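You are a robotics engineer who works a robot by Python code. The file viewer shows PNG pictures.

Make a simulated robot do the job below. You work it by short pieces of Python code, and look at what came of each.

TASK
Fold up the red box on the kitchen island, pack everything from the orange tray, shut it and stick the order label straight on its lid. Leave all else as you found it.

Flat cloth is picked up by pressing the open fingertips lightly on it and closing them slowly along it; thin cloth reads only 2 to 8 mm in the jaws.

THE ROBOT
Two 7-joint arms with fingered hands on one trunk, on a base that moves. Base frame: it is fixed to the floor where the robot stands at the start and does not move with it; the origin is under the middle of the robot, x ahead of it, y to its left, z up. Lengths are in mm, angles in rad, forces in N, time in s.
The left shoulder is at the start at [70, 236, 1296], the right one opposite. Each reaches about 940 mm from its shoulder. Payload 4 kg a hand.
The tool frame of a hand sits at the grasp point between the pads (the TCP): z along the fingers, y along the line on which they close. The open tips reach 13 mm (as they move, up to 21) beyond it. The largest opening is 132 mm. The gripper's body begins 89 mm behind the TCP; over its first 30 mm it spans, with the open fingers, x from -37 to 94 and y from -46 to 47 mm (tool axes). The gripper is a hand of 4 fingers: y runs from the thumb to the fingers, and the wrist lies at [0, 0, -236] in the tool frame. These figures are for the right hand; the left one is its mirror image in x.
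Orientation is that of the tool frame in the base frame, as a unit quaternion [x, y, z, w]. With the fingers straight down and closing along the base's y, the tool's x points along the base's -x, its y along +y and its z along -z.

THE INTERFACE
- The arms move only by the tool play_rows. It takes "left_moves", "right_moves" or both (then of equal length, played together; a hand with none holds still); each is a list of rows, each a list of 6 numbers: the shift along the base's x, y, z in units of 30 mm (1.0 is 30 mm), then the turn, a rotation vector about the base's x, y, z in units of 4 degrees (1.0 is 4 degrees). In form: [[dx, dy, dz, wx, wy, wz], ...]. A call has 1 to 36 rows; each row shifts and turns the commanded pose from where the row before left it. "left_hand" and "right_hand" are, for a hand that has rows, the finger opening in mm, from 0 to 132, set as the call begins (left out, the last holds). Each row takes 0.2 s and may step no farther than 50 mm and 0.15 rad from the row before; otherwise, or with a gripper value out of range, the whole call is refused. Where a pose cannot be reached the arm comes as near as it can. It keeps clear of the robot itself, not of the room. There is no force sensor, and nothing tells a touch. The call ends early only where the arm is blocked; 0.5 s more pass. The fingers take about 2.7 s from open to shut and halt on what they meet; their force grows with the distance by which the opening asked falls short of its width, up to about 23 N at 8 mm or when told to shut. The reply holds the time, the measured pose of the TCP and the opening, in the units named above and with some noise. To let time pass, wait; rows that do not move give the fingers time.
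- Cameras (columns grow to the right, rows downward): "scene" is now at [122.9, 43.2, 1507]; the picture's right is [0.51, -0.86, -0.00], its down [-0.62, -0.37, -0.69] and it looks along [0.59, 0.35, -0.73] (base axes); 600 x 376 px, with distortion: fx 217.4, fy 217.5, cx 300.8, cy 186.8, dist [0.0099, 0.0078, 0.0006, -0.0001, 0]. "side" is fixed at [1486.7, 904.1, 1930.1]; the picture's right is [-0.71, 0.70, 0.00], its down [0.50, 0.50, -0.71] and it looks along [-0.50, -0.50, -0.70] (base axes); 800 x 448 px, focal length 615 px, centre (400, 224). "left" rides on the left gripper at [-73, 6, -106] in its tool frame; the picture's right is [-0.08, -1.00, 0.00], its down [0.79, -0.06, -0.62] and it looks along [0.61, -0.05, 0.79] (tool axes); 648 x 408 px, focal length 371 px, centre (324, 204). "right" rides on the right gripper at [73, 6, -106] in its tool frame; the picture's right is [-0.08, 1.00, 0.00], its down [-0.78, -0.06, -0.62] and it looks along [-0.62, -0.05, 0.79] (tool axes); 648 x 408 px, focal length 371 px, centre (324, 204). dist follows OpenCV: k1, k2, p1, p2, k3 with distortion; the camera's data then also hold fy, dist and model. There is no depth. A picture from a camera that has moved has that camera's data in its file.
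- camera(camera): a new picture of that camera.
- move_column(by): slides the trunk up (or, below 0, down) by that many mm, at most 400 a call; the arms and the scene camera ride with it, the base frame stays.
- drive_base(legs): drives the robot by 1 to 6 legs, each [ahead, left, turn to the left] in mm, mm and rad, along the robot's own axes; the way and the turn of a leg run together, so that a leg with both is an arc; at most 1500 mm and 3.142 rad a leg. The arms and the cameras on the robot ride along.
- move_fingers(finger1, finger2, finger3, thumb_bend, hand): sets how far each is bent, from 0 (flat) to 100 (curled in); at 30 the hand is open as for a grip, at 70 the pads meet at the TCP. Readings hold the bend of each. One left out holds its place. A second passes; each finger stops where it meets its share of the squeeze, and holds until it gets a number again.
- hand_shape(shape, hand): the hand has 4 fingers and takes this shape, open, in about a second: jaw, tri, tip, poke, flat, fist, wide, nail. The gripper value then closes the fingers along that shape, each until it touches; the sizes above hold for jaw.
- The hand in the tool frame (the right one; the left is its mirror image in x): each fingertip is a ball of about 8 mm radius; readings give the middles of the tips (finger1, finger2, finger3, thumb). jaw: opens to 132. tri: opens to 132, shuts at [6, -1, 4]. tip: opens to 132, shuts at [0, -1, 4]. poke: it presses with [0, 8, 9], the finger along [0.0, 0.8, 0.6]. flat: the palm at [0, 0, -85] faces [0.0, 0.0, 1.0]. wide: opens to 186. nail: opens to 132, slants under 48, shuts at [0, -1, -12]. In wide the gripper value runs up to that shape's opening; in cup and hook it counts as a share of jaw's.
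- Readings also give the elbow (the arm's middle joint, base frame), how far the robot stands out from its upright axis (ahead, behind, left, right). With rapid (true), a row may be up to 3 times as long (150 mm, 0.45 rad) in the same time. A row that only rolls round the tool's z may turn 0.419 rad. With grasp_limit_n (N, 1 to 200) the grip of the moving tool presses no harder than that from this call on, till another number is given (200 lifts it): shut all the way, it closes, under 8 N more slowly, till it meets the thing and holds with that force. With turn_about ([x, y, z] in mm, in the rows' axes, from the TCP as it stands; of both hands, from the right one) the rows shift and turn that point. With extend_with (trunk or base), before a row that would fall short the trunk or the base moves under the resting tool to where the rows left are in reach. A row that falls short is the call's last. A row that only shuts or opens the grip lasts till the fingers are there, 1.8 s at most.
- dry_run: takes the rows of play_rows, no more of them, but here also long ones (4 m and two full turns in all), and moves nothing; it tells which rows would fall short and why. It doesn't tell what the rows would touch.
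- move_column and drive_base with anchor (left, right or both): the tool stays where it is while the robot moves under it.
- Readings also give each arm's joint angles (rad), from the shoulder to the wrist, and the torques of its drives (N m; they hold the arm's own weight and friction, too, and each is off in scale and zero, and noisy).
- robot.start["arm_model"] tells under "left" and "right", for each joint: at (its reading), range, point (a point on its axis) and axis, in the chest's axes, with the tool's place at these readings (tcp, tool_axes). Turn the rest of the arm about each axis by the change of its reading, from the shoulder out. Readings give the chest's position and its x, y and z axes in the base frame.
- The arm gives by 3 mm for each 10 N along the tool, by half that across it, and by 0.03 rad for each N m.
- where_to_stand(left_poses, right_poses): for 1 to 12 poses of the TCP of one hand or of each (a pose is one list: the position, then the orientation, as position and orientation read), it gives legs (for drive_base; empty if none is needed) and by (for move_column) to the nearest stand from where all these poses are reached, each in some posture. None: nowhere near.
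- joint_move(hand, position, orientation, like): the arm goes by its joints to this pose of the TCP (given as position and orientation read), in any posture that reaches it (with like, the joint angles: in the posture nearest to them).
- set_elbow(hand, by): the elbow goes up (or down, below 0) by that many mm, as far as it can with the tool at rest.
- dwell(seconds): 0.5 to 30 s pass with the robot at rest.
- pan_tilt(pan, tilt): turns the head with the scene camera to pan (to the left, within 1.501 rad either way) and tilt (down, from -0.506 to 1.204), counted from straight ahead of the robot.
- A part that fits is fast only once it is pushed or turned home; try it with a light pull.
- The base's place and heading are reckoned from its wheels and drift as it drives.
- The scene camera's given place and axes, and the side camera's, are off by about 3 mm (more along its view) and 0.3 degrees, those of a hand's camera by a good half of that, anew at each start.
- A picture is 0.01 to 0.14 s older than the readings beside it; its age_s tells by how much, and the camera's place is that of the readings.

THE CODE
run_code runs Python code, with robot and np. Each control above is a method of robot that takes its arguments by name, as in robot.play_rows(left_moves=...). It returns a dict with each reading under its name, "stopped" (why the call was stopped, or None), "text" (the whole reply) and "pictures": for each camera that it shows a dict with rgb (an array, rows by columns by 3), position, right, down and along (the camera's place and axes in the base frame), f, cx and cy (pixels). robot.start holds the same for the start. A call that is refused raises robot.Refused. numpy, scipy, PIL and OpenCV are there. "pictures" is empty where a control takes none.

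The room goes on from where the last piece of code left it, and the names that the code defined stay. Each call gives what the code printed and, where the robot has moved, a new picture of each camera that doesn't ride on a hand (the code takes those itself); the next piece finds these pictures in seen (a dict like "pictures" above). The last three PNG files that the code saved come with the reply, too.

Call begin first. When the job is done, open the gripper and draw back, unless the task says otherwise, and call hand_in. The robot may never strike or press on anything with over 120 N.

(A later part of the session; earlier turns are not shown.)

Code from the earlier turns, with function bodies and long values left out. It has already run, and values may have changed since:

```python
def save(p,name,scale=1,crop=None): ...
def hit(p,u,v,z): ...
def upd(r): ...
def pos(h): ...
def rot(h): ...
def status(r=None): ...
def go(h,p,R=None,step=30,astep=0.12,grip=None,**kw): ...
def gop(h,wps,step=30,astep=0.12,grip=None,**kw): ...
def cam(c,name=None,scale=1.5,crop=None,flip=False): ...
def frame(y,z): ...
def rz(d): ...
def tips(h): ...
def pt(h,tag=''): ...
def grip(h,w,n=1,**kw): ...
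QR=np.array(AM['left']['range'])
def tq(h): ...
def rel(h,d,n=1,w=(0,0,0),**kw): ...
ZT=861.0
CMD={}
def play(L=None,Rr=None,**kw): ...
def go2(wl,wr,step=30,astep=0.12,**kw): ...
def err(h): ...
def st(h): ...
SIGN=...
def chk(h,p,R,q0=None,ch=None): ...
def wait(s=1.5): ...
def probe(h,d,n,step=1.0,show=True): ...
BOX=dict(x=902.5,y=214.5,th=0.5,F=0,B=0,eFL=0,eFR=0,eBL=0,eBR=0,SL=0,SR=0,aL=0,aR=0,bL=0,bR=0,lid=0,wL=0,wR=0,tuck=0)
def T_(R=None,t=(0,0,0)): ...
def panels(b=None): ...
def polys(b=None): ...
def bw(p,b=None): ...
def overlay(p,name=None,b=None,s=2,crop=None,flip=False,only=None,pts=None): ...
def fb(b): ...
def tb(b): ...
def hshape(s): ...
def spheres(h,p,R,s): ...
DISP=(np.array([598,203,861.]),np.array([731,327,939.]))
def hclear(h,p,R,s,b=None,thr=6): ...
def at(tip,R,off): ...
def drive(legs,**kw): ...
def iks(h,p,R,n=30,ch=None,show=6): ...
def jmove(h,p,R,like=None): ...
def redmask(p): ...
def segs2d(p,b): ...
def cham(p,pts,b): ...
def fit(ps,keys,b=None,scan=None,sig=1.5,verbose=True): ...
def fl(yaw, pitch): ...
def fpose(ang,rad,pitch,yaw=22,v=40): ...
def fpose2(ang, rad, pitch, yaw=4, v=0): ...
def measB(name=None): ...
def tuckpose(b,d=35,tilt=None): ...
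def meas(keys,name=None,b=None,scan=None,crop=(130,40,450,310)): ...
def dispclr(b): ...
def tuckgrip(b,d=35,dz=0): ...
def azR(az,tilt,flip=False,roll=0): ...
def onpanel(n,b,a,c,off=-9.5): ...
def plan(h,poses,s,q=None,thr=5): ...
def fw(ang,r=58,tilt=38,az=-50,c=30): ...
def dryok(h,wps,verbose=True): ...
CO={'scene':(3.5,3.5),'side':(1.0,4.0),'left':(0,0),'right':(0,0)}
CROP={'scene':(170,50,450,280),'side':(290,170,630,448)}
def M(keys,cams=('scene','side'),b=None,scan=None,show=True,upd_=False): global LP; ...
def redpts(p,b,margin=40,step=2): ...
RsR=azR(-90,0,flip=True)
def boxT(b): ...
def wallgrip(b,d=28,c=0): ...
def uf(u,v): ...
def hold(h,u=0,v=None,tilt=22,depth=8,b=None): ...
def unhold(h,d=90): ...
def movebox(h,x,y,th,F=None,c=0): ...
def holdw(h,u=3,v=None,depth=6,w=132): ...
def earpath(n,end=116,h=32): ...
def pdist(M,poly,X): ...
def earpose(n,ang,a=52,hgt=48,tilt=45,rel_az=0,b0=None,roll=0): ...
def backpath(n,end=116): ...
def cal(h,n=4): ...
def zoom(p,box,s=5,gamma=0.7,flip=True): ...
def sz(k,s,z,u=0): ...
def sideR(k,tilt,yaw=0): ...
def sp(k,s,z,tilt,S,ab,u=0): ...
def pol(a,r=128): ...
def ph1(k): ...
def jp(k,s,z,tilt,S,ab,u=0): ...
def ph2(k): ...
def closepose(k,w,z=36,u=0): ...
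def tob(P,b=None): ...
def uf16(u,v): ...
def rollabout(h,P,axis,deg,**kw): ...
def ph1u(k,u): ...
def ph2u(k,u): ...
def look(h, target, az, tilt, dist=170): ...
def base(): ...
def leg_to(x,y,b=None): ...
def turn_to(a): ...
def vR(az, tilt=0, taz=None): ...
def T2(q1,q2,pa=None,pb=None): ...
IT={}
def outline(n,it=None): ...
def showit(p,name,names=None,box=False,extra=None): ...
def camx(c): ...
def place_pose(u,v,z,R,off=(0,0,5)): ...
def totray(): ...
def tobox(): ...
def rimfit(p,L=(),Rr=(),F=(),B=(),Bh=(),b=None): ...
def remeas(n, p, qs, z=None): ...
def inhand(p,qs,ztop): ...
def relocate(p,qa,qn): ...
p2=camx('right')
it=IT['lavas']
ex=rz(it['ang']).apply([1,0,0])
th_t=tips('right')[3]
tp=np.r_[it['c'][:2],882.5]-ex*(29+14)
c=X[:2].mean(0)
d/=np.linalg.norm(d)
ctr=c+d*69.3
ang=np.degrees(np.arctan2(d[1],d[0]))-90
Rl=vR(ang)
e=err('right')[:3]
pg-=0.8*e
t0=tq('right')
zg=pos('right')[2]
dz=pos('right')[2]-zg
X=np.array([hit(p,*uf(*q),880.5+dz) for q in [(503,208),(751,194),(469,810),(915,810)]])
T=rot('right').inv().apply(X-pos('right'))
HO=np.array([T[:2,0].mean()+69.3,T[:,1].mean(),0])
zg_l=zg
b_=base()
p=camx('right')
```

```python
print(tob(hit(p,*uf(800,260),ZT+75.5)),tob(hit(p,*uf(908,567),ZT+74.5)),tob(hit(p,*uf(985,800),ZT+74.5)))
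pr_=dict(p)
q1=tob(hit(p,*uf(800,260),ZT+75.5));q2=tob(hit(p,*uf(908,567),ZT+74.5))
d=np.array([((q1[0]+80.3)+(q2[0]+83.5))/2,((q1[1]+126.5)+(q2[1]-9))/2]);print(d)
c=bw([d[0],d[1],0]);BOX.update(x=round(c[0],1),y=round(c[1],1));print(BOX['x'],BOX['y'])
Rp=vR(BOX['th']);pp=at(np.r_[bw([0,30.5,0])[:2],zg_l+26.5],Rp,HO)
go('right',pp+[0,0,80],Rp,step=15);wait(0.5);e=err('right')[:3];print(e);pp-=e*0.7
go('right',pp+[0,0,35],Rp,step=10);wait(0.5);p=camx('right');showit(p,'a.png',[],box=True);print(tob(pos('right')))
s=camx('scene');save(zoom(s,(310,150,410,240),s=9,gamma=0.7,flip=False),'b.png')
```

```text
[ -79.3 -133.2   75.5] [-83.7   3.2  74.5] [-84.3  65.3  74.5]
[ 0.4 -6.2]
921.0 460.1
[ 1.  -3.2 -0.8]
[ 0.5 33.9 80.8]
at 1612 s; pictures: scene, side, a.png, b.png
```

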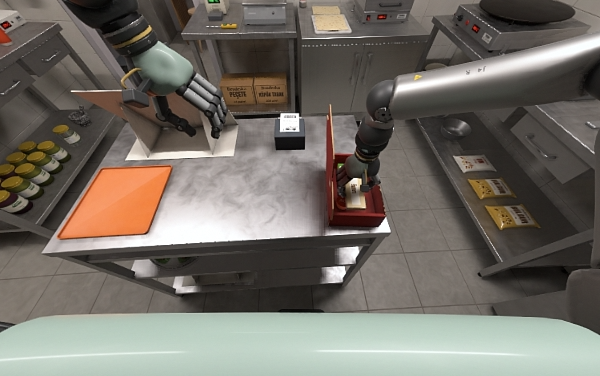

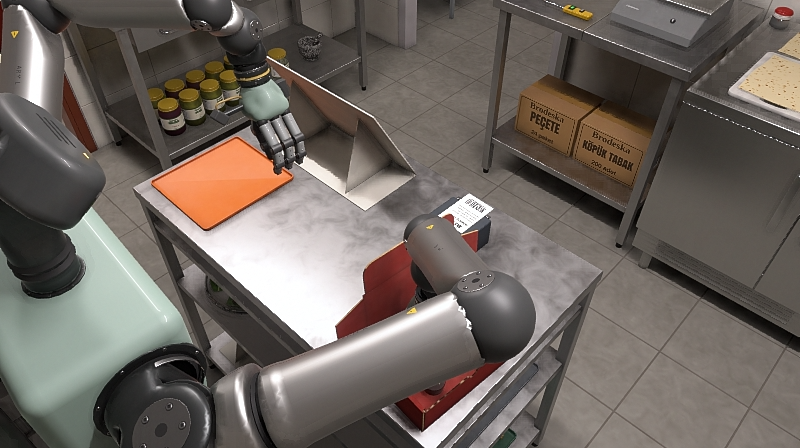

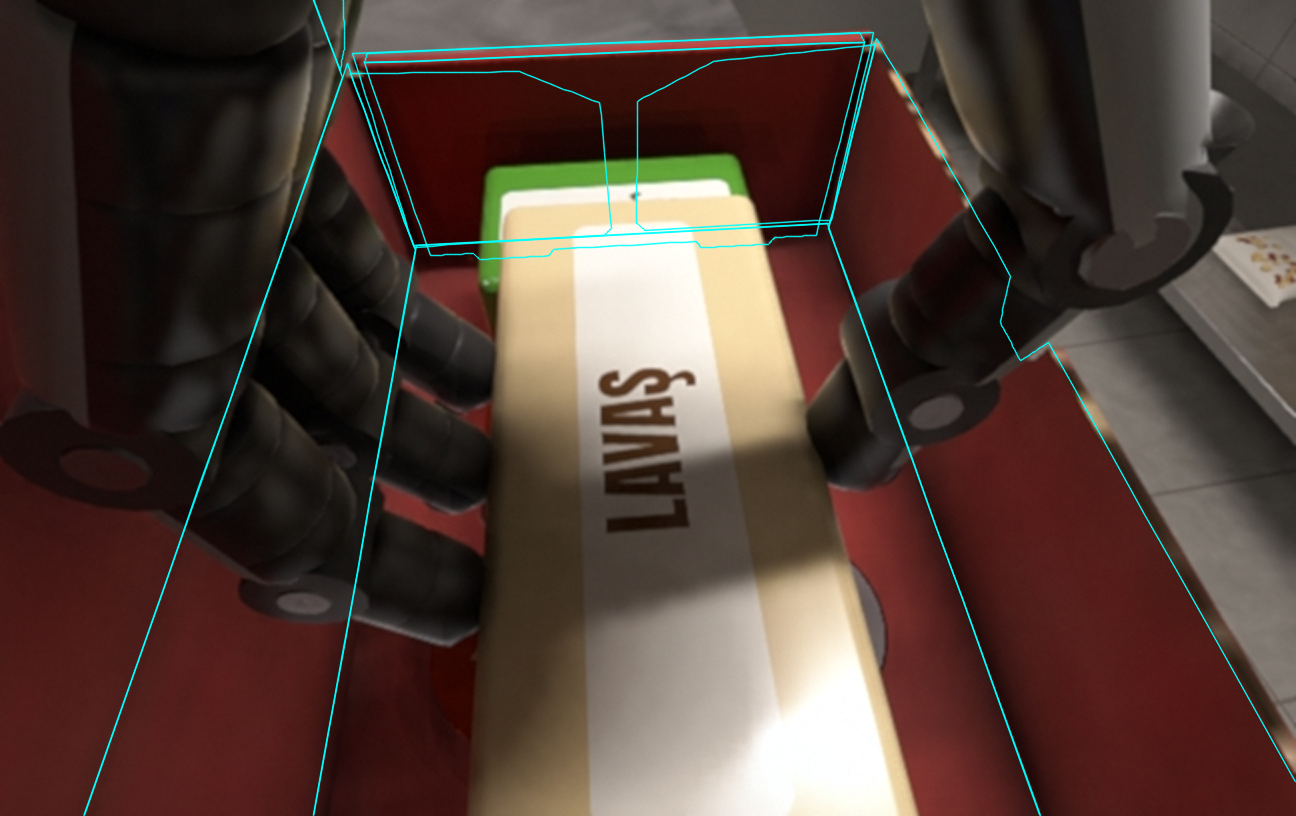

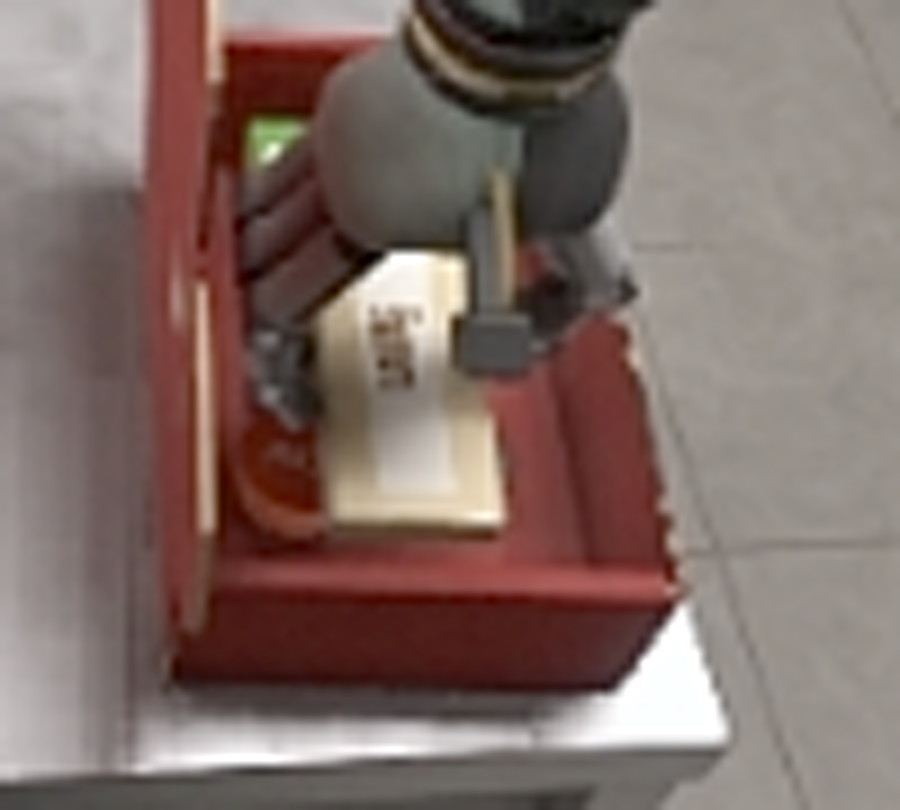

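```python
print('green near corner',tob(hit(p,*uf(480,291),915)),'far',tob(hit(p,*uf(486,166),915)),'lavas far end',tob(hit(p,*uf(625,201),pos('right')[2])))
t0=tq('right')
for dzz in (12,4,1,-1):
    go('right',pp+[0,0,dzz],Rp,step=6);wait(0.5);print(dzz,pos('right')[2],err('right')[:3],tq('right')-t0)
grip('right',68,6);wait(1)
rel('right',[0,0,60],6);go('right',CMD['right'][0]+[40,20,90],None,step=20,grip=100);wait(0.5)
p=camx('right');showit(p,'a.png',[],box=True)
```

```text
green near corner [ 40.9 -38.9  54. ] far [ 42.6 -94.9  54. ] lavas far end [  2.5 -37.1  80.8]
12 920.7 [-0.1 -1.   1.1] [ 0.4  0.9  0.6  0.   0.   0.1 -0.1]
4 912.0 [-0.1 -1.4  0.4] [ 0.1 -0.7  0.2 -0.2  0.  -0.1  0. ]
1 907.5 [ 0.5 -2.4 -1.1] [ 0.9  0.   0.5  0.1 -0.  -0.   0. ]
-1 906.9 [-0.6 -1.8  0.3] [ 0.3  0.6  0.6  0.3  0.  -0.   0. ]
at 1625 s; pictures: scene, side, a.png
```

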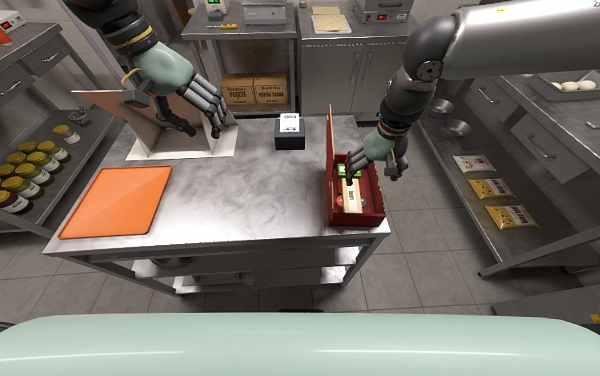

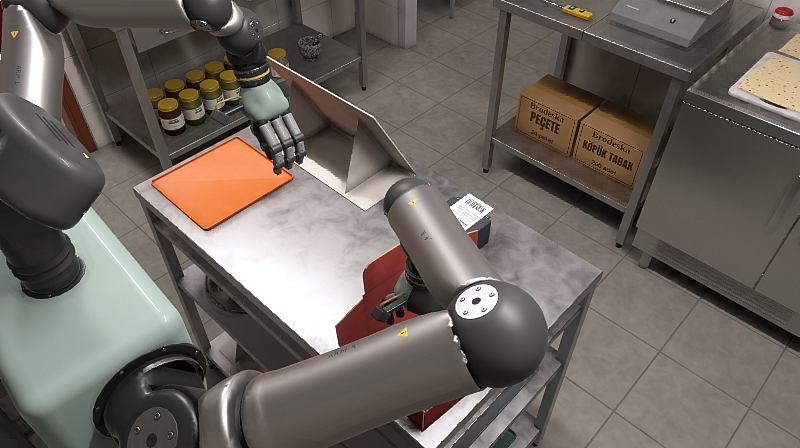

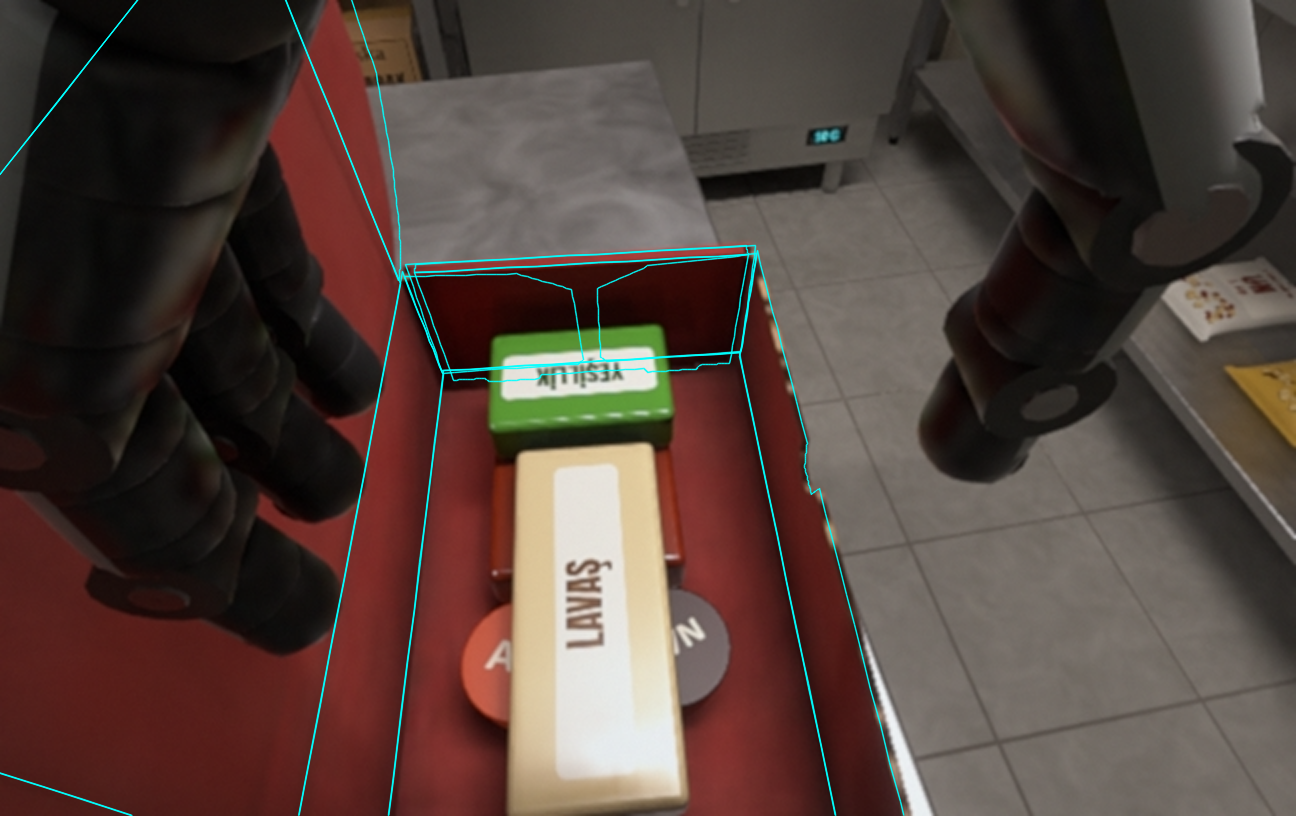

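```python
print('lavas ends',tob(hit(p,*uf(585,446),907)),tob(hit(p,*uf(598,812),907)))
b_=base();go('right',[b_[0]-475,b_[1]+195,1215],azR(-90+1.8,15),step=25,grip=60);st('right')
drive([leg_to(1475,420)]);turn_to(-90);drive([leg_to(1465,955)]);drive([leg_to(921,965)])
upd(robot.pan_tilt(pan=0,tilt=1.0))
s=camx('scene');b=fit([s],['x','y','th'],BOX,scan={'x':range(900,950,4),'y':range(440,490,4)});overlay(s,'a.png',b,s=4,crop=(210,70,400,240));status()
```

```text
lavas ends [  3.4 -36.9  46. ] [  2.8 100.7  46. ]
right [1004.3  502.8 1212.6] err [ 0.6 -3.1 -2.4  0.   0.3 -0.1] w 60.1 q [2.47, 0.86, -2.06, 1.96, -1.3, 0.72, 1.14] elb [1228.9, 780.5, 1484.8] tips [[1028.5, 466.0, 1217.6], [1005.8, 465.5, 1217.3], [982.3, 465.6, 1218.0], [1003.2, 540.0, 1199.2]]
drive None [1476.9, 414.5, -3.114] [532.0, 288.0, 547.0, 561.0]
drive None [1473.2, 419.2, -1.601] [532.0, 288.0, 548.0, 560.0]
drive None [1471.7, 941.4, -1.604] [532.0, 288.0, 548.0, 560.0]
drive None [923.6, 970.1, -1.603] [532.0, 288.0, 548.0, 560.0]
{'x': 934.6, 'y': 468.4, 'th': -91.4} inl 0.47
left [1105.9, 483.2, 1215.0] y [-0.96, 0.07, 0.26] z [-0.26, 0.01, -0.97] w 46.2 jaw q [2.457, 0.81, -2.068, 1.93, -1.271, 0.733, 1.115] elb [1384.5, 704.5, 1493.0]
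right [702.1, 504.7, 1213.3] y [0.97, -0.03, 0.26] z [0.26, -0.01, -0.97] w 60.4 jaw q [2.466, 0.859, -2.059, 1.965, -1.299, 0.719, 1.138] elb [433.6, 744.6, 1483.5]
t 1642.5 stopped None base [923.6, 970.1, -1.603] trunk [-779.0, 161.0]
at 1642 s; pictures: scene, side, a.png
```

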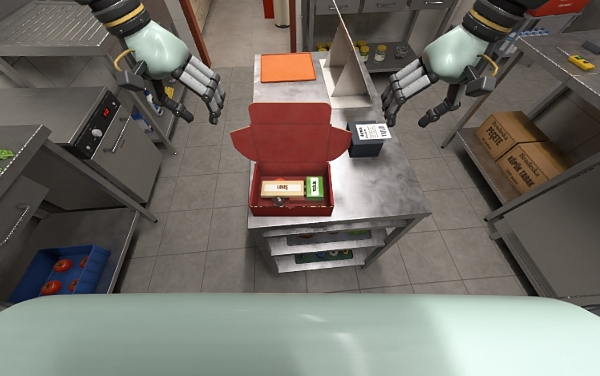

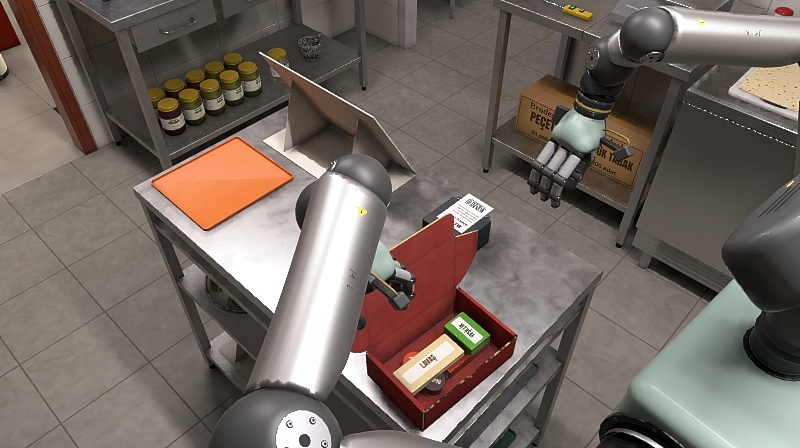

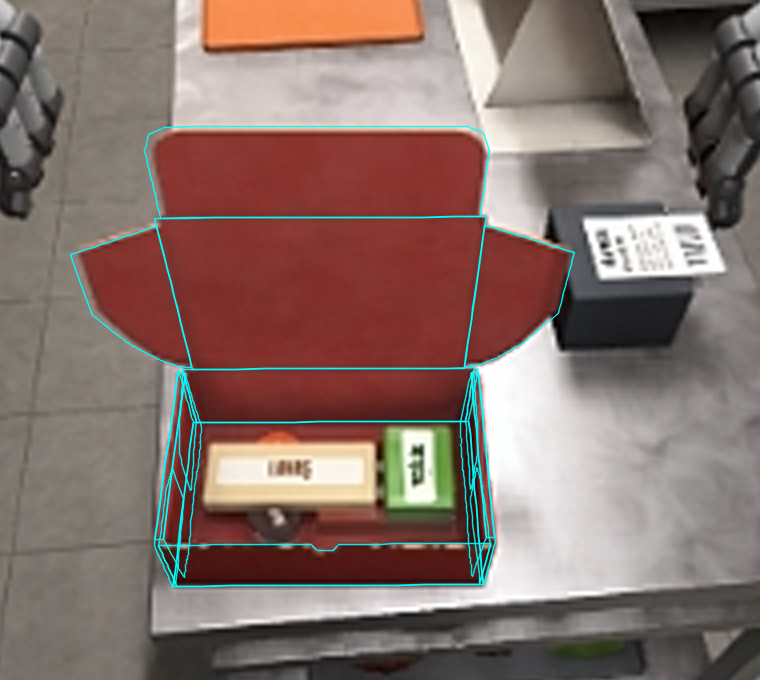

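```python
BOX.update(x=934,y=468,th=-91.4)
drive([leg_to(946,1050)]);print(QR.tolist())
Rv=rz(BOX['th']+90)*RsR
go2([(bw([-25,190,250]),Rv)],[(bw([-25,-190,250]),Rv)],step=25,left_hand=110,right_hand=110);wait(1)
pl=camx('left');pr=camx('right')
b=fit([pl,pr],['x','y','th','B'],BOX);b1=fit([pl],['x','y','th'],b);b2=fit([pr],['x','y','th'],b)
overlay(pl,'l.png',b,flip=True);overlay(pr,'r.png',b,flip=True)
```

```text
drive None [943.2, 1045.2, -1.601] [530.0, 288.0, 548.0, 560.0]
[[-1.15192, 2.96706], [-0.40143, 2.56563], [-2.56563, 2.56563], [0.03491, 2.51327], [-1.46608, 1.46608], [-2.00713, 2.00713], [-3.00197, 3.00197]]
{'x': 935.0, 'y': 467.7, 'th': -91.7, 'B': 87.2} inl 0.52
{'x': 934.8, 'y': 467.6, 'th': -91.6} inl 0.68
{'x': 939.1, 'y': 469.0, 'th': -90.9} inl 0.46
at 1649 s; pictures: scene, side, l.png, r.png
```

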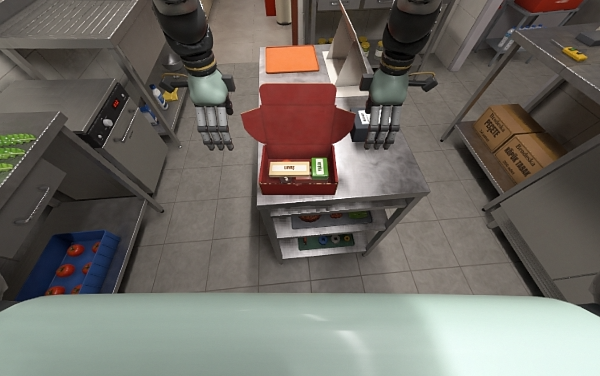

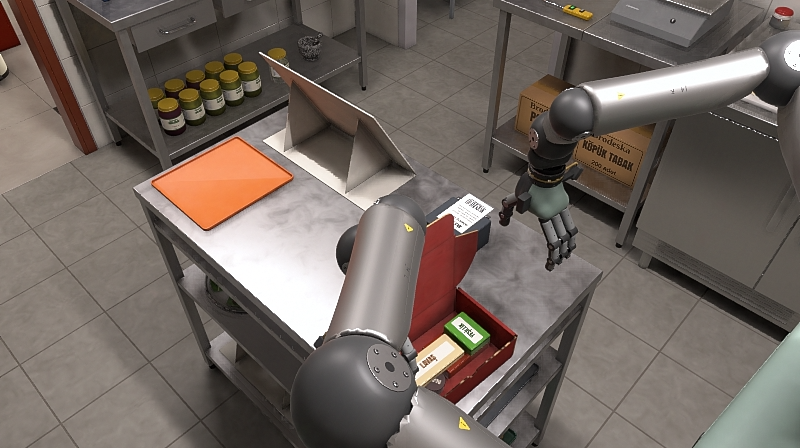

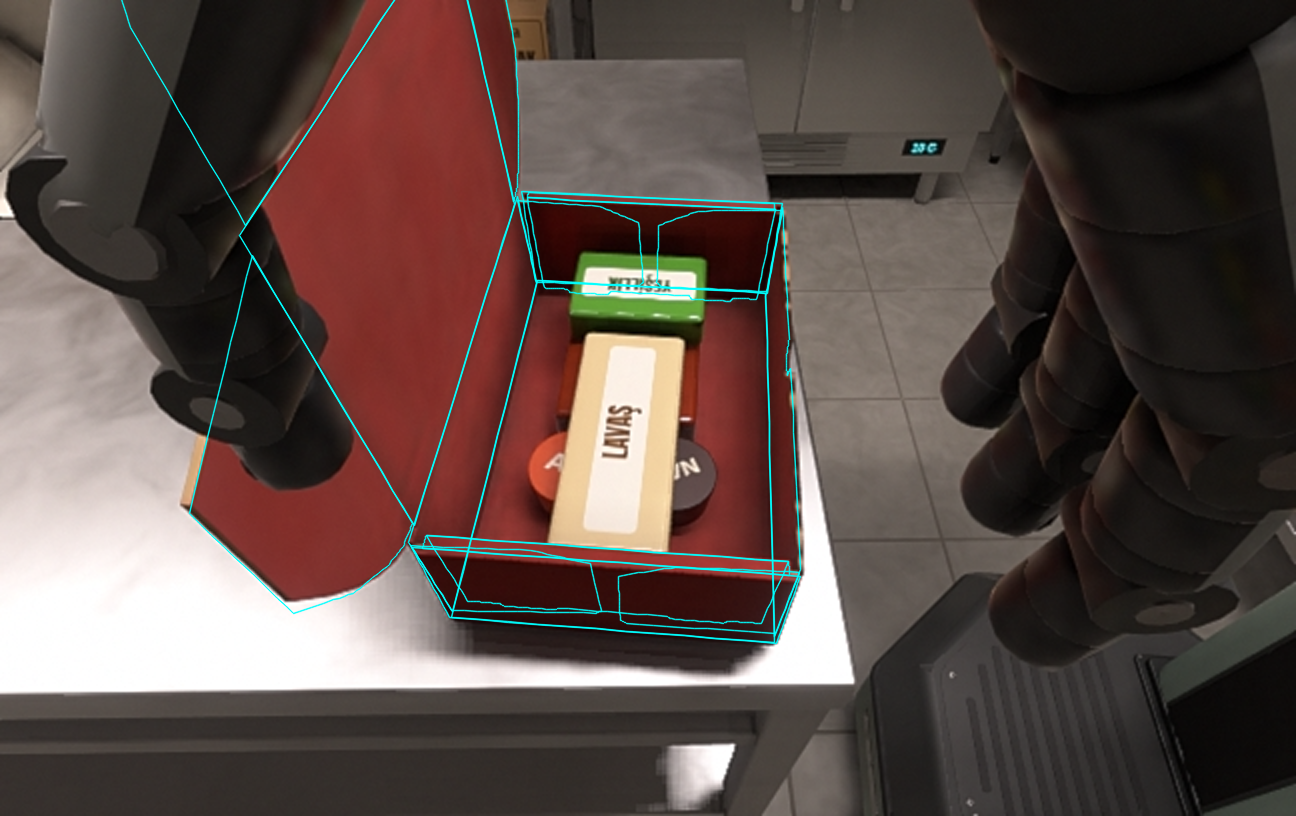

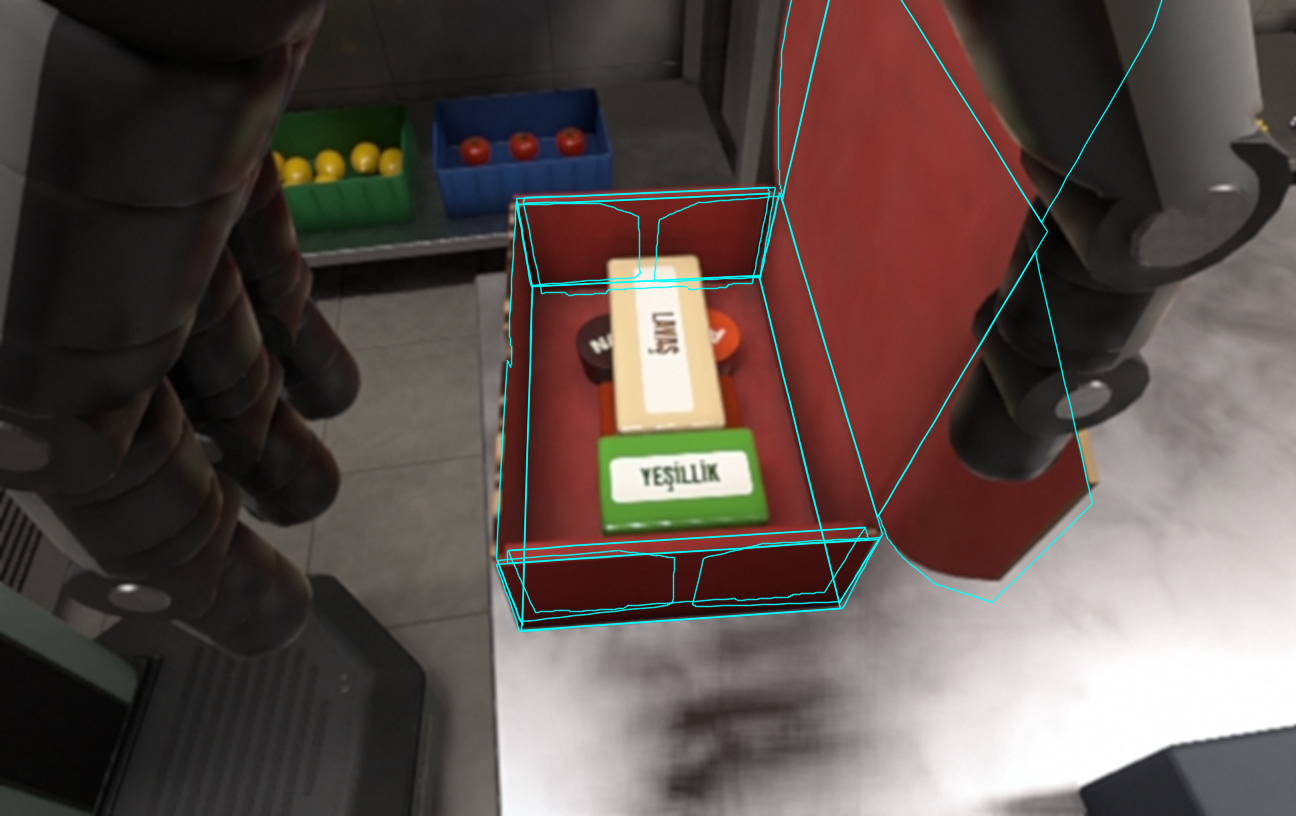

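```python
BOX.update(x=936.7,y=468.3,th=-91.3,B=87.3,F=89)
ODO=np.array([-13,-7.5,0]);CO['side']=(1+13.5,4+7.5)
DISP=np.array(DISP,float)+ODO;SIGN=SIGN+ODO
CROP['scene']=(190,60,420,240)
def wingpose(k,a,w=38,c=112,pitch=15,b=None,dc=0):
    b=dict(b or BOX,**{'w'+k:a});M_=panels(b)['w'+k][0];sg=-1 if k=='L' else 1
    wd,cd,n=M_[:3,0],sg*M_[:3,1],M_[:3,2];t=np.radians(pitch)
    R=frame(n,-(cd*np.cos(t)+wd*np.sin(t)));P=M_[:3,3]+wd*w+cd*(c+dc)
    return at(P,R,[0,-0.5,4.5]),R,b
def tuckpose(a,off,t=52,v=0,b=None,back=0):
    b=dict(b or BOX,tuck=a);M_=panels(b)['tuck'][0];td,n=M_[:3,0],M_[:3,2];o=np.radians(off)
    bd=td*np.cos(o)+n*np.sin(o);R=frame(n*np.cos(o)-td*np.sin(o),-bd);P=M_[:3,3]+td*t+M_[:3,1]*v+bd*back
    return at(P,R,[0,-0.5,4.5]),R,b
for h,k in(('left','L'),('right','R')):
    print(h);plan(h,[wingpose(k,0,dc=50)],(58,58,58,58));plan(h,[wingpose(k,a) for a in(0,45,92)],(69,69,69,69))
bb=dict(BOX,wL=66,wR=66)
plan('right',[tuckpose(0,15,b=bb),tuckpose(30,0,b=bb),tuckpose(60,-5,b=bb),tuckpose(88,-15,b=bb)],(69,69,69,69))
```

```text
left
left [1085.8  374.7 1101.8] e 0.0 0.0 q [2.07, 0.3, -2.36, 1.11, -0.97, 0.91, -0.63] elb [1247.6  658.1 1443.9] clear sign/table (484, 299)
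       
left [1085.8  377.  1051.9] e 0.0 0.0 q [1.99, 0.33, -2.33, 1.14, -0.93, 0.81, -0.62] elb [1256.9  649.3 1417.1] clear sign/table (481, 249)
       wL:f1tip:2 wL:f2tip:2 wL:f3tip:2 wL:thtip:1
left [1074.6  404.8 1053.2] e 0.0 0.0 q [2.01, 0.5, -2.13, 1.51, -1.01, 0.38, 0.29] elb [1308.9  668.6 1421. ] clear sign/table (499, 251)
       wL:f1tip:2 wL:f2tip:2 wL:f3tip:2 wL:thtip:1
left [1045.7  416.5 1053.7] e 0.0 0.0 q [1.98, 0.37, -2.02, 1.55, -1.2, 0.18, 1.22] elb [1265.1  652.7 1420.3] clear sign/table (481, 252)
       wL:f1tip:2 wL:f2tip:2 wL:f3tip:2 wL:thtip:1
right
right [ 783.5  381.5 1101.8] e 0.0 0.0 q [2.07, 0.25, -2.37, 1.09, -0.95, 0.93, -0.6] elb [ 632.8  673.2 1442.4] clear sign/table (308, 299)
       
right [ 783.6  383.9 1051.9] e 0.0 0.0 q [1.98, 0.28, -2.33, 1.12, -0.92, 0.83, -0.59] elb [ 623.2  664.6 1415.7] clear sign/table (303, 249)
       wR:f1tip:2 wR:f2tip:2 wR:f3tip:2 wR:thtip:1
right [ 796.   411.1 1053.2] e 0.0 0.0 q [2.0, 0.44, -2.12, 1.48, -1.0, 0.39, 0.31] elb [ 572.3  684.5 1421. ] clear sign/table (352, 251)
       wR:f1tip:2 wR:f2tip:2 wR:f3tip:2 wR:thtip:1
right [ 825.5  421.5 1053.7] e 0.0 0.0 q [1.97, 0.31, -2.02, 1.51, -1.2, 0.19, 1.22] elb [ 616.6  667.7 1419.3] clear sign/table (381, 252)
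       wR:f1tip:2 wR:f2tip:2 wR:f3tip:2 wR:thtip:1
right [ 934.6  377.1 1146.7] e 0.0 0.0 q [2.16, -0.12, -2.25, 1.08, -1.07, 0.66, -0.34] elb [ 761.1  686.  1474.3] clear sign/table (402, 345)
       tuck:f1tip:2 tuck:f2tip:2 tuck:f3tip:2 tuck:th2:4 tuck:thtip:1
right [ 935.3  404.5 1140.4] e 0.0 0.0 q [2.25, 0.03, -2.16, 1.55, -0.99, 0.21, -0.05] elb [ 712.2  700.5 1504.5] clear sign/table (444, 329)
       tuck:f1tip:2 tuck:f2tip:2 tuck:f3tip:2 tuck:thtip:1
right [ 935.7  425.7 1120.9] e 0.0 0.0 q [2.26, -0.04, -2.21, 1.92, -1.03, -0.42, 0.34] elb [ 735.9  703.8 1506.9] clear sign/table (487, 279)
       tuck:f1tip:2 tuck:f2tip:2 tuck:f3tip:2 tuck:thtip:1
right [ 935.9  434.3 1095.8] e 0.0 0.0 q [2.15, -0.3, -2.35, 1.96, -1.31, -0.78, 0.83] elb [ 821.3  695.7 1460.6] clear sign/table (506, 224)
       tuck:f1tip:2 tuck:f2tip:2 tuck:f3tip:2 tuck:thtip:1
at 1649 s; pictures: none, as the robot has not moved
```

```python
L0=wingpose('L',0,w=36);R0_=wingpose('R',0,w=36);L1=wingpose('L',0,w=36,dc=65);R1=wingpose('R',0,w=36,dc=65)
go2([(L1[0]+[20,40,20],L1[1]),(L1[0],L1[1])],[(R1[0]+[-20,40,20],R1[1]),(R1[0],R1[1])],step=20,left_hand=40,right_hand=40);wait(1)
go2([L0[:2]],[R0_[:2]],step=12);wait(0.5);st('left');st('right')
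b=M([],cams=('left','right'))
```

```text
left [1083.8  376.  1050.9] err [-0.  -1.1 -1.  -0.1  0.2 -0.1] w 39.5 q [1.95, 0.35, -2.22, 1.14, -1.04, 0.75, -0.68] elb [1266.7, 648.4, 1406.8] tips [[1104.4, 404.4, 1041.5], [1083.1, 404.4, 1047.3], [1061.7, 404.8, 1052.9], [1081.7, 348.1, 1044.9]]
right [ 787.3  381.3 1050.1] err [ 1.7 -2.5 -1.8  0.2 -0.   0.2] w 39.8 q [1.95, 0.3, -2.24, 1.1, -1.03, 0.78, -0.67] elb [617.6, 663.8, 1407.2] tips [[767.0, 410.1, 1040.2], [789.8, 409.9, 1046.5], [811.0, 407.9, 1052.4], [788.2, 351.6, 1044.8]]
at 1656 s; pictures: scene, side, left.png, right.png
```

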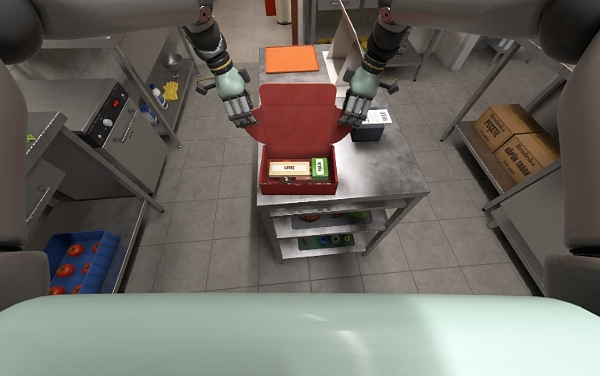

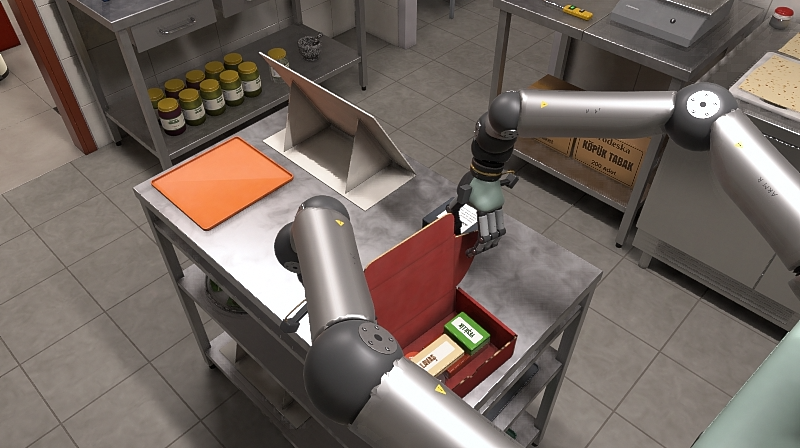

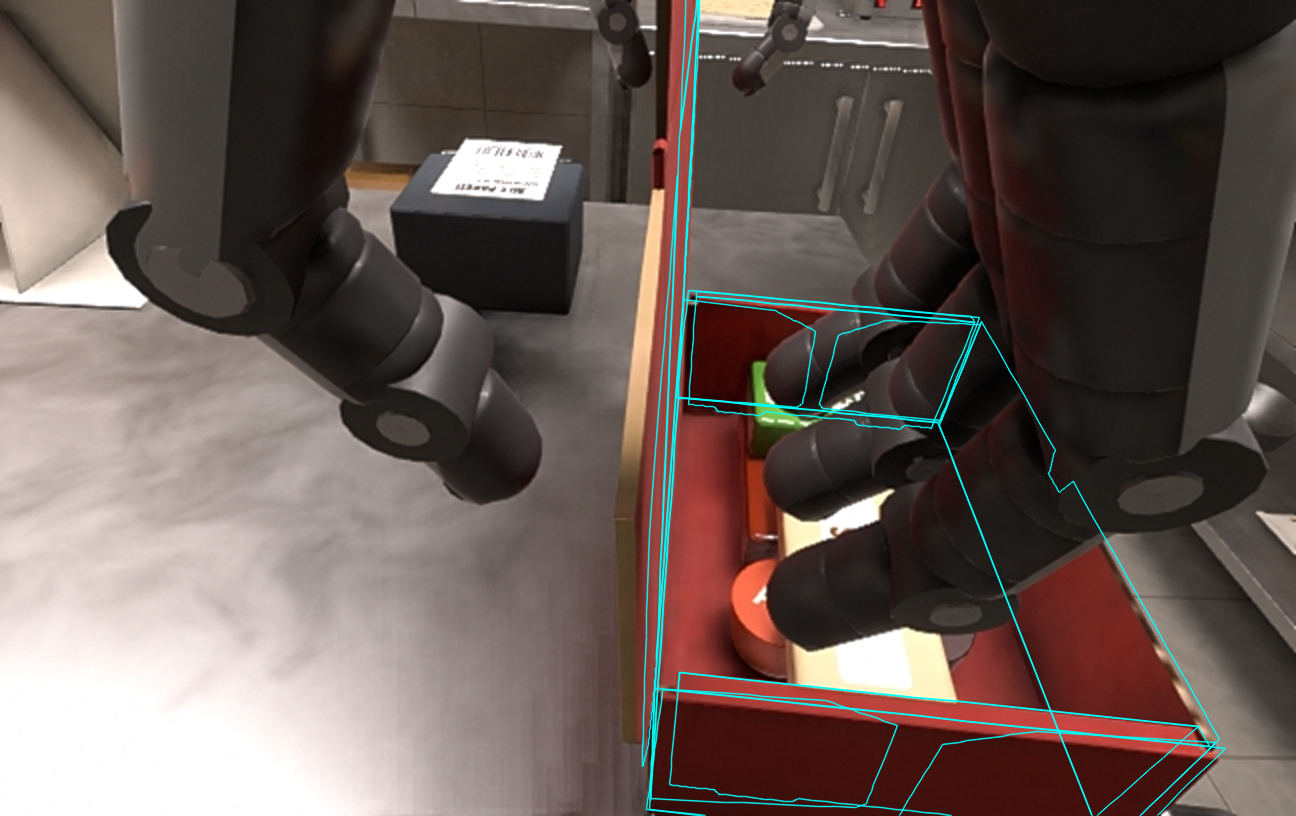

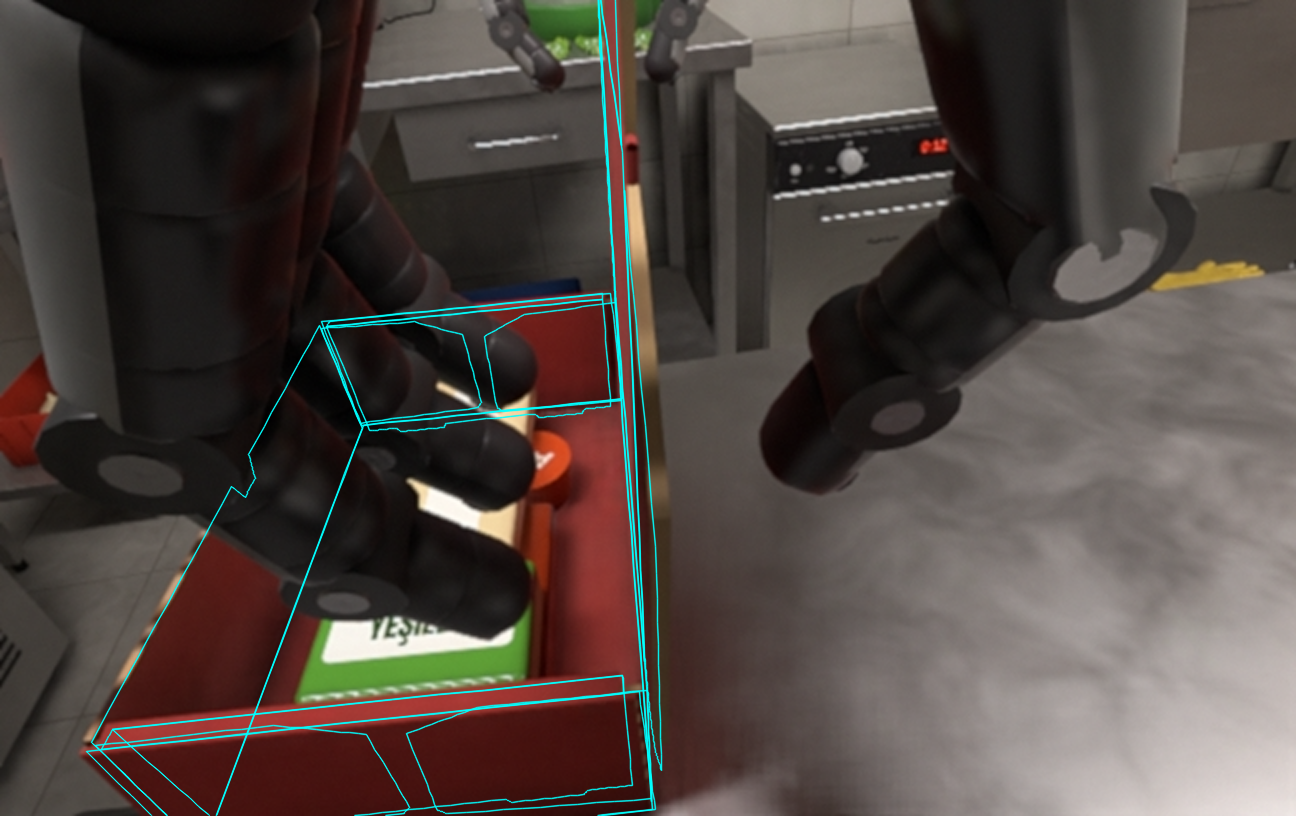

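```python
BOX.update(B=86.8)
go2([wingpose('L',0,w=36)[:2]],[wingpose('R',0,w=36)[:2]],step=5)
play([[0]*6]*6,[[0]*6]*6,left_hand=0,right_hand=0,grasp_limit_n=8);wait(1.5);pt('left');pt('right')
def wingturn(angs,**kw):
    go2([(*wingpose('L',a,w=36,**kw)[:2],1) for a in angs],[(*wingpose('R',a,w=36,**kw)[:2],1) for a in angs])
wingturn(np.arange(4,49,4));st('left');st('right')
b=M([],cams=('scene','left','right'),b=dict(BOX,wL=48,wR=48))
```

```text
jaw 0.8 [70.0, 70.0, 71.0, 69.0] [[-22.5, 7.5, 5.0], [-0.1, 6.8, 5.5], [22.7, 7.4, 4.9], [0.0, -10.0, 2.8]]
 jaw 0.0 [70.0, 70.0, 70.0, 69.0] [[23.0, 6.8, 5.6], [0.7, 6.8, 4.4], [-23.3, 7.5, 4.8], [0.2, -10.1, 2.6]]
left [1071.8  402.  1051.7] err [ 0.  -1.1 -1.6 -0.1 -0.1  0.1] w 0.7 q [1.91, 0.52, -1.94, 1.48, -1.16, 0.28, 0.29] elb [1319.0, 664.1, 1393.7] tips [[1081.2, 421.5, 1041.4], [1065.9, 406.0, 1046.6], [1050.0, 390.3, 1052.4], [1078.6, 394.8, 1048.6]]
right [ 798.7  410.  1052.8] err [-0.1  0.7 -0.5  0.   0.1  0.1] w 0.0 q [1.9, 0.48, -1.94, 1.46, -1.16, 0.29, 0.29] elb [565.8, 680.9, 1394.9] tips [[789.6, 429.8, 1043.0], [804.4, 412.8, 1047.7], [819.3, 395.9, 1051.9], [791.4, 403.2, 1049.9]]
at 1664 s; pictures: scene, side, scene.png, left.png, right.png
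```

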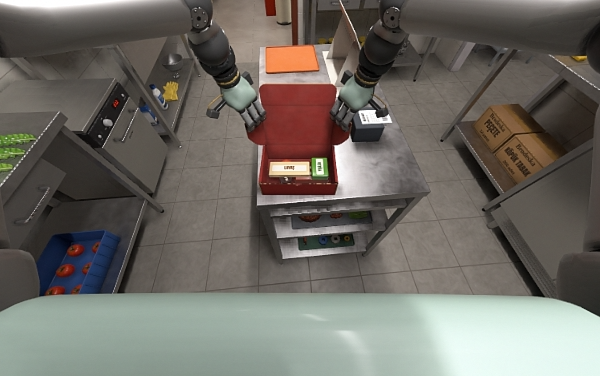

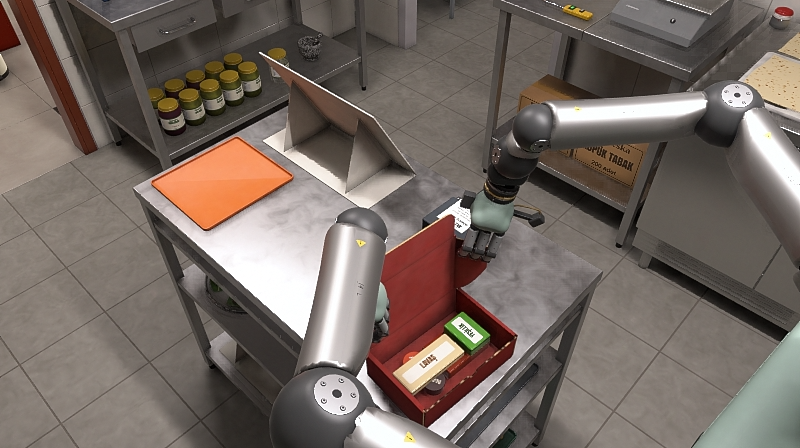

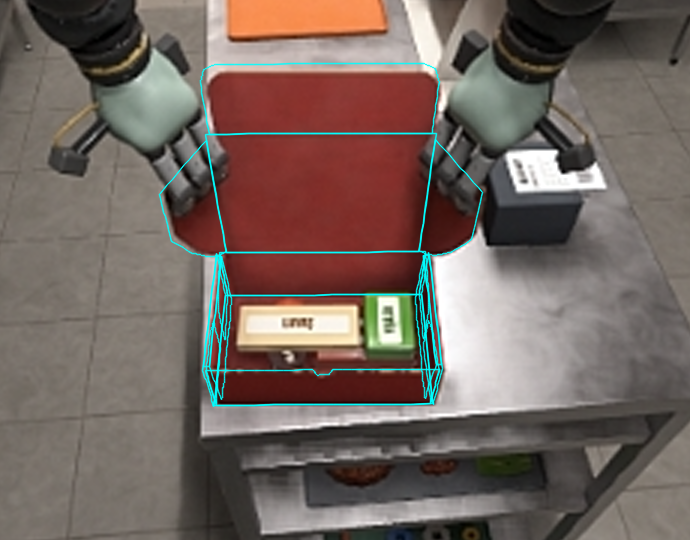

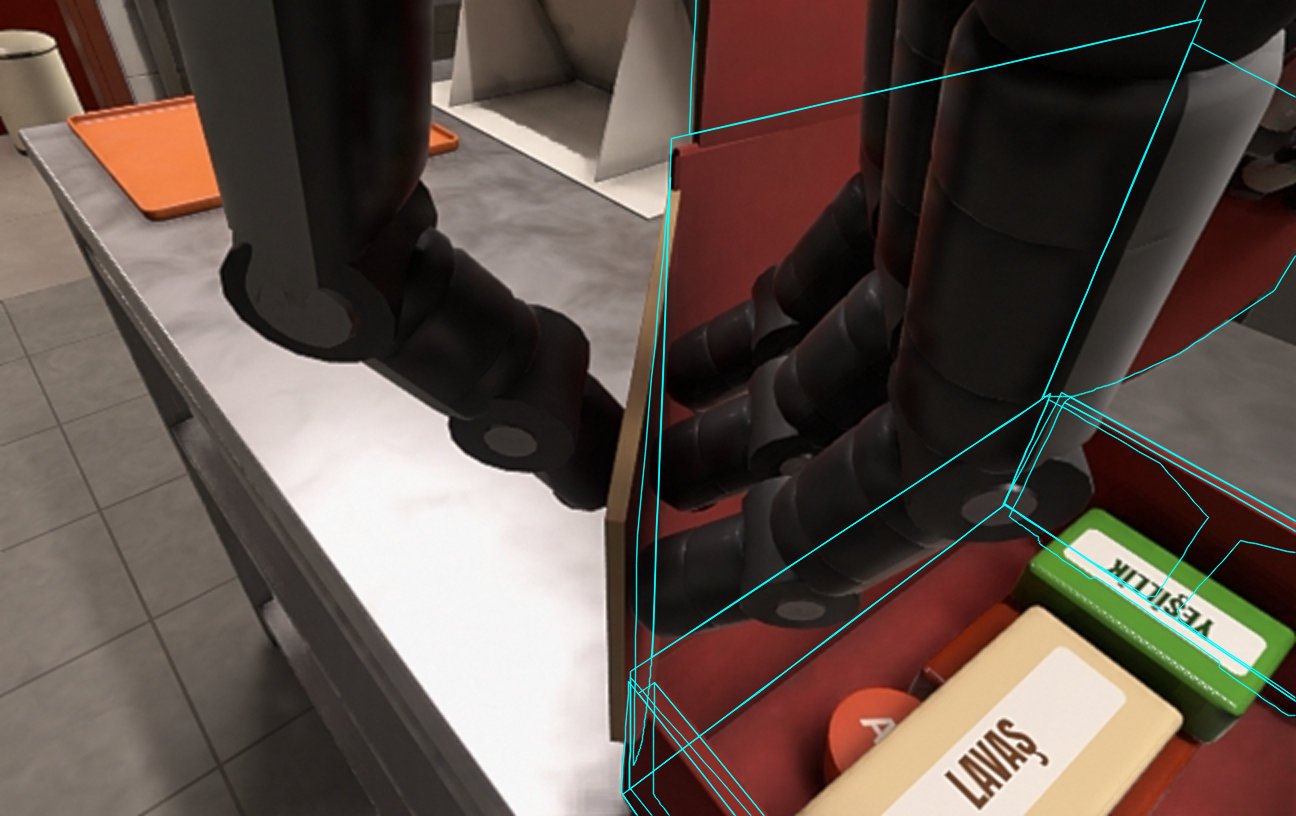

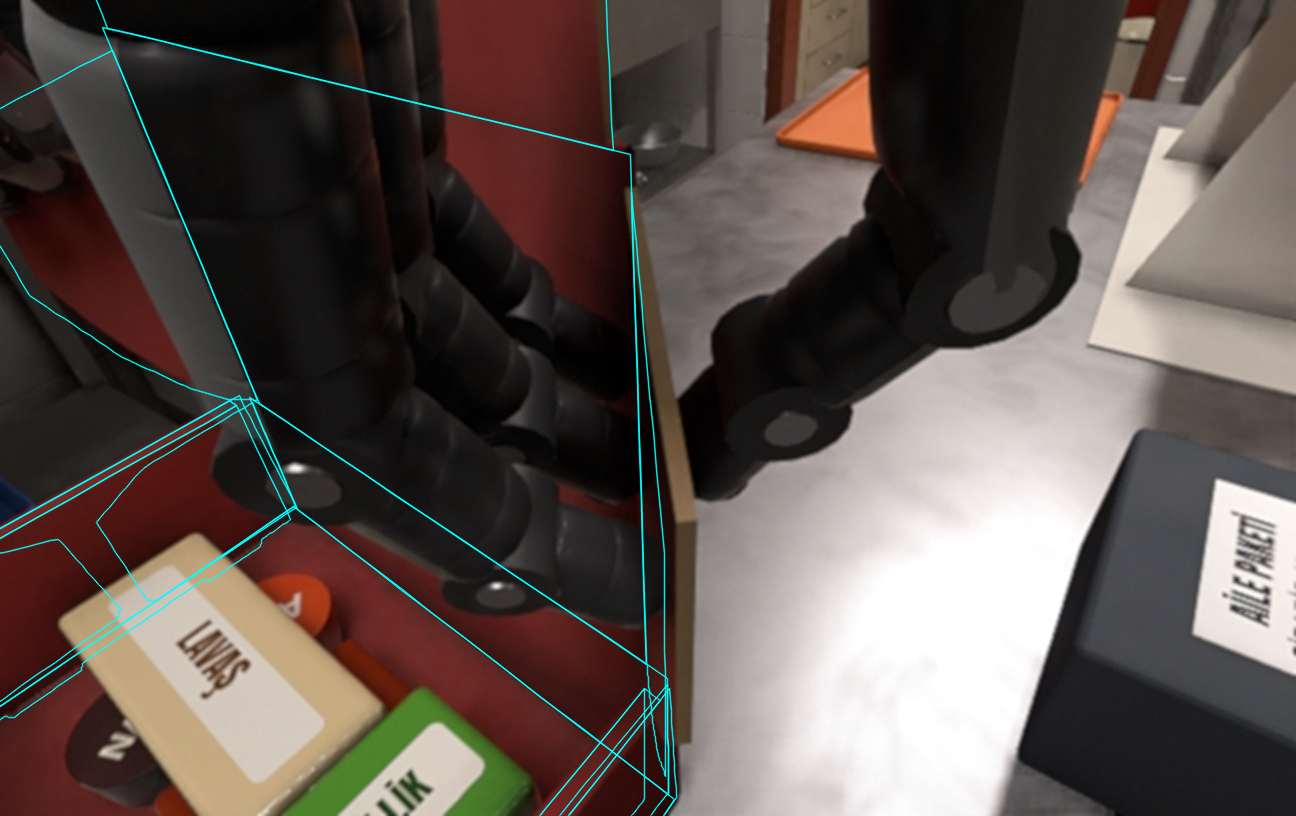

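```python
wingturn(np.arange(52,97,4));st('left');st('right')
b=M([],cams=('scene','left','right'),b=dict(BOX,wL=92,wR=92))
```

```text
left [1043.1  411.9 1051.5] err [ 0.  -0.8 -2.3 -0.3  0.  -0.3] w 0.0 q [1.95, 0.35, -1.97, 1.52, -1.26, 0.16, 1.27] elb [1260.7, 647.4, 1408.5] tips [[1034.5, 433.0, 1041.5], [1036.4, 410.3, 1046.1], [1037.8, 388.5, 1051.4], [1053.1, 412.1, 1048.8]]
right [ 828.7  416.7 1052.9] err [ 0.8 -0.9 -0.9 -0.  -0.  -0.2] w 0.0 q [1.94, 0.3, -1.96, 1.48, -1.26, 0.18, 1.27] elb [623.8, 665.1, 1410.5] tips [[837.8, 437.2, 1043.7], [834.4, 414.4, 1047.6], [832.1, 392.4, 1052.2], [817.4, 417.6, 1049.7]]
at 1667 s; pictures: scene, side, scene.png, left.png, right.png
```

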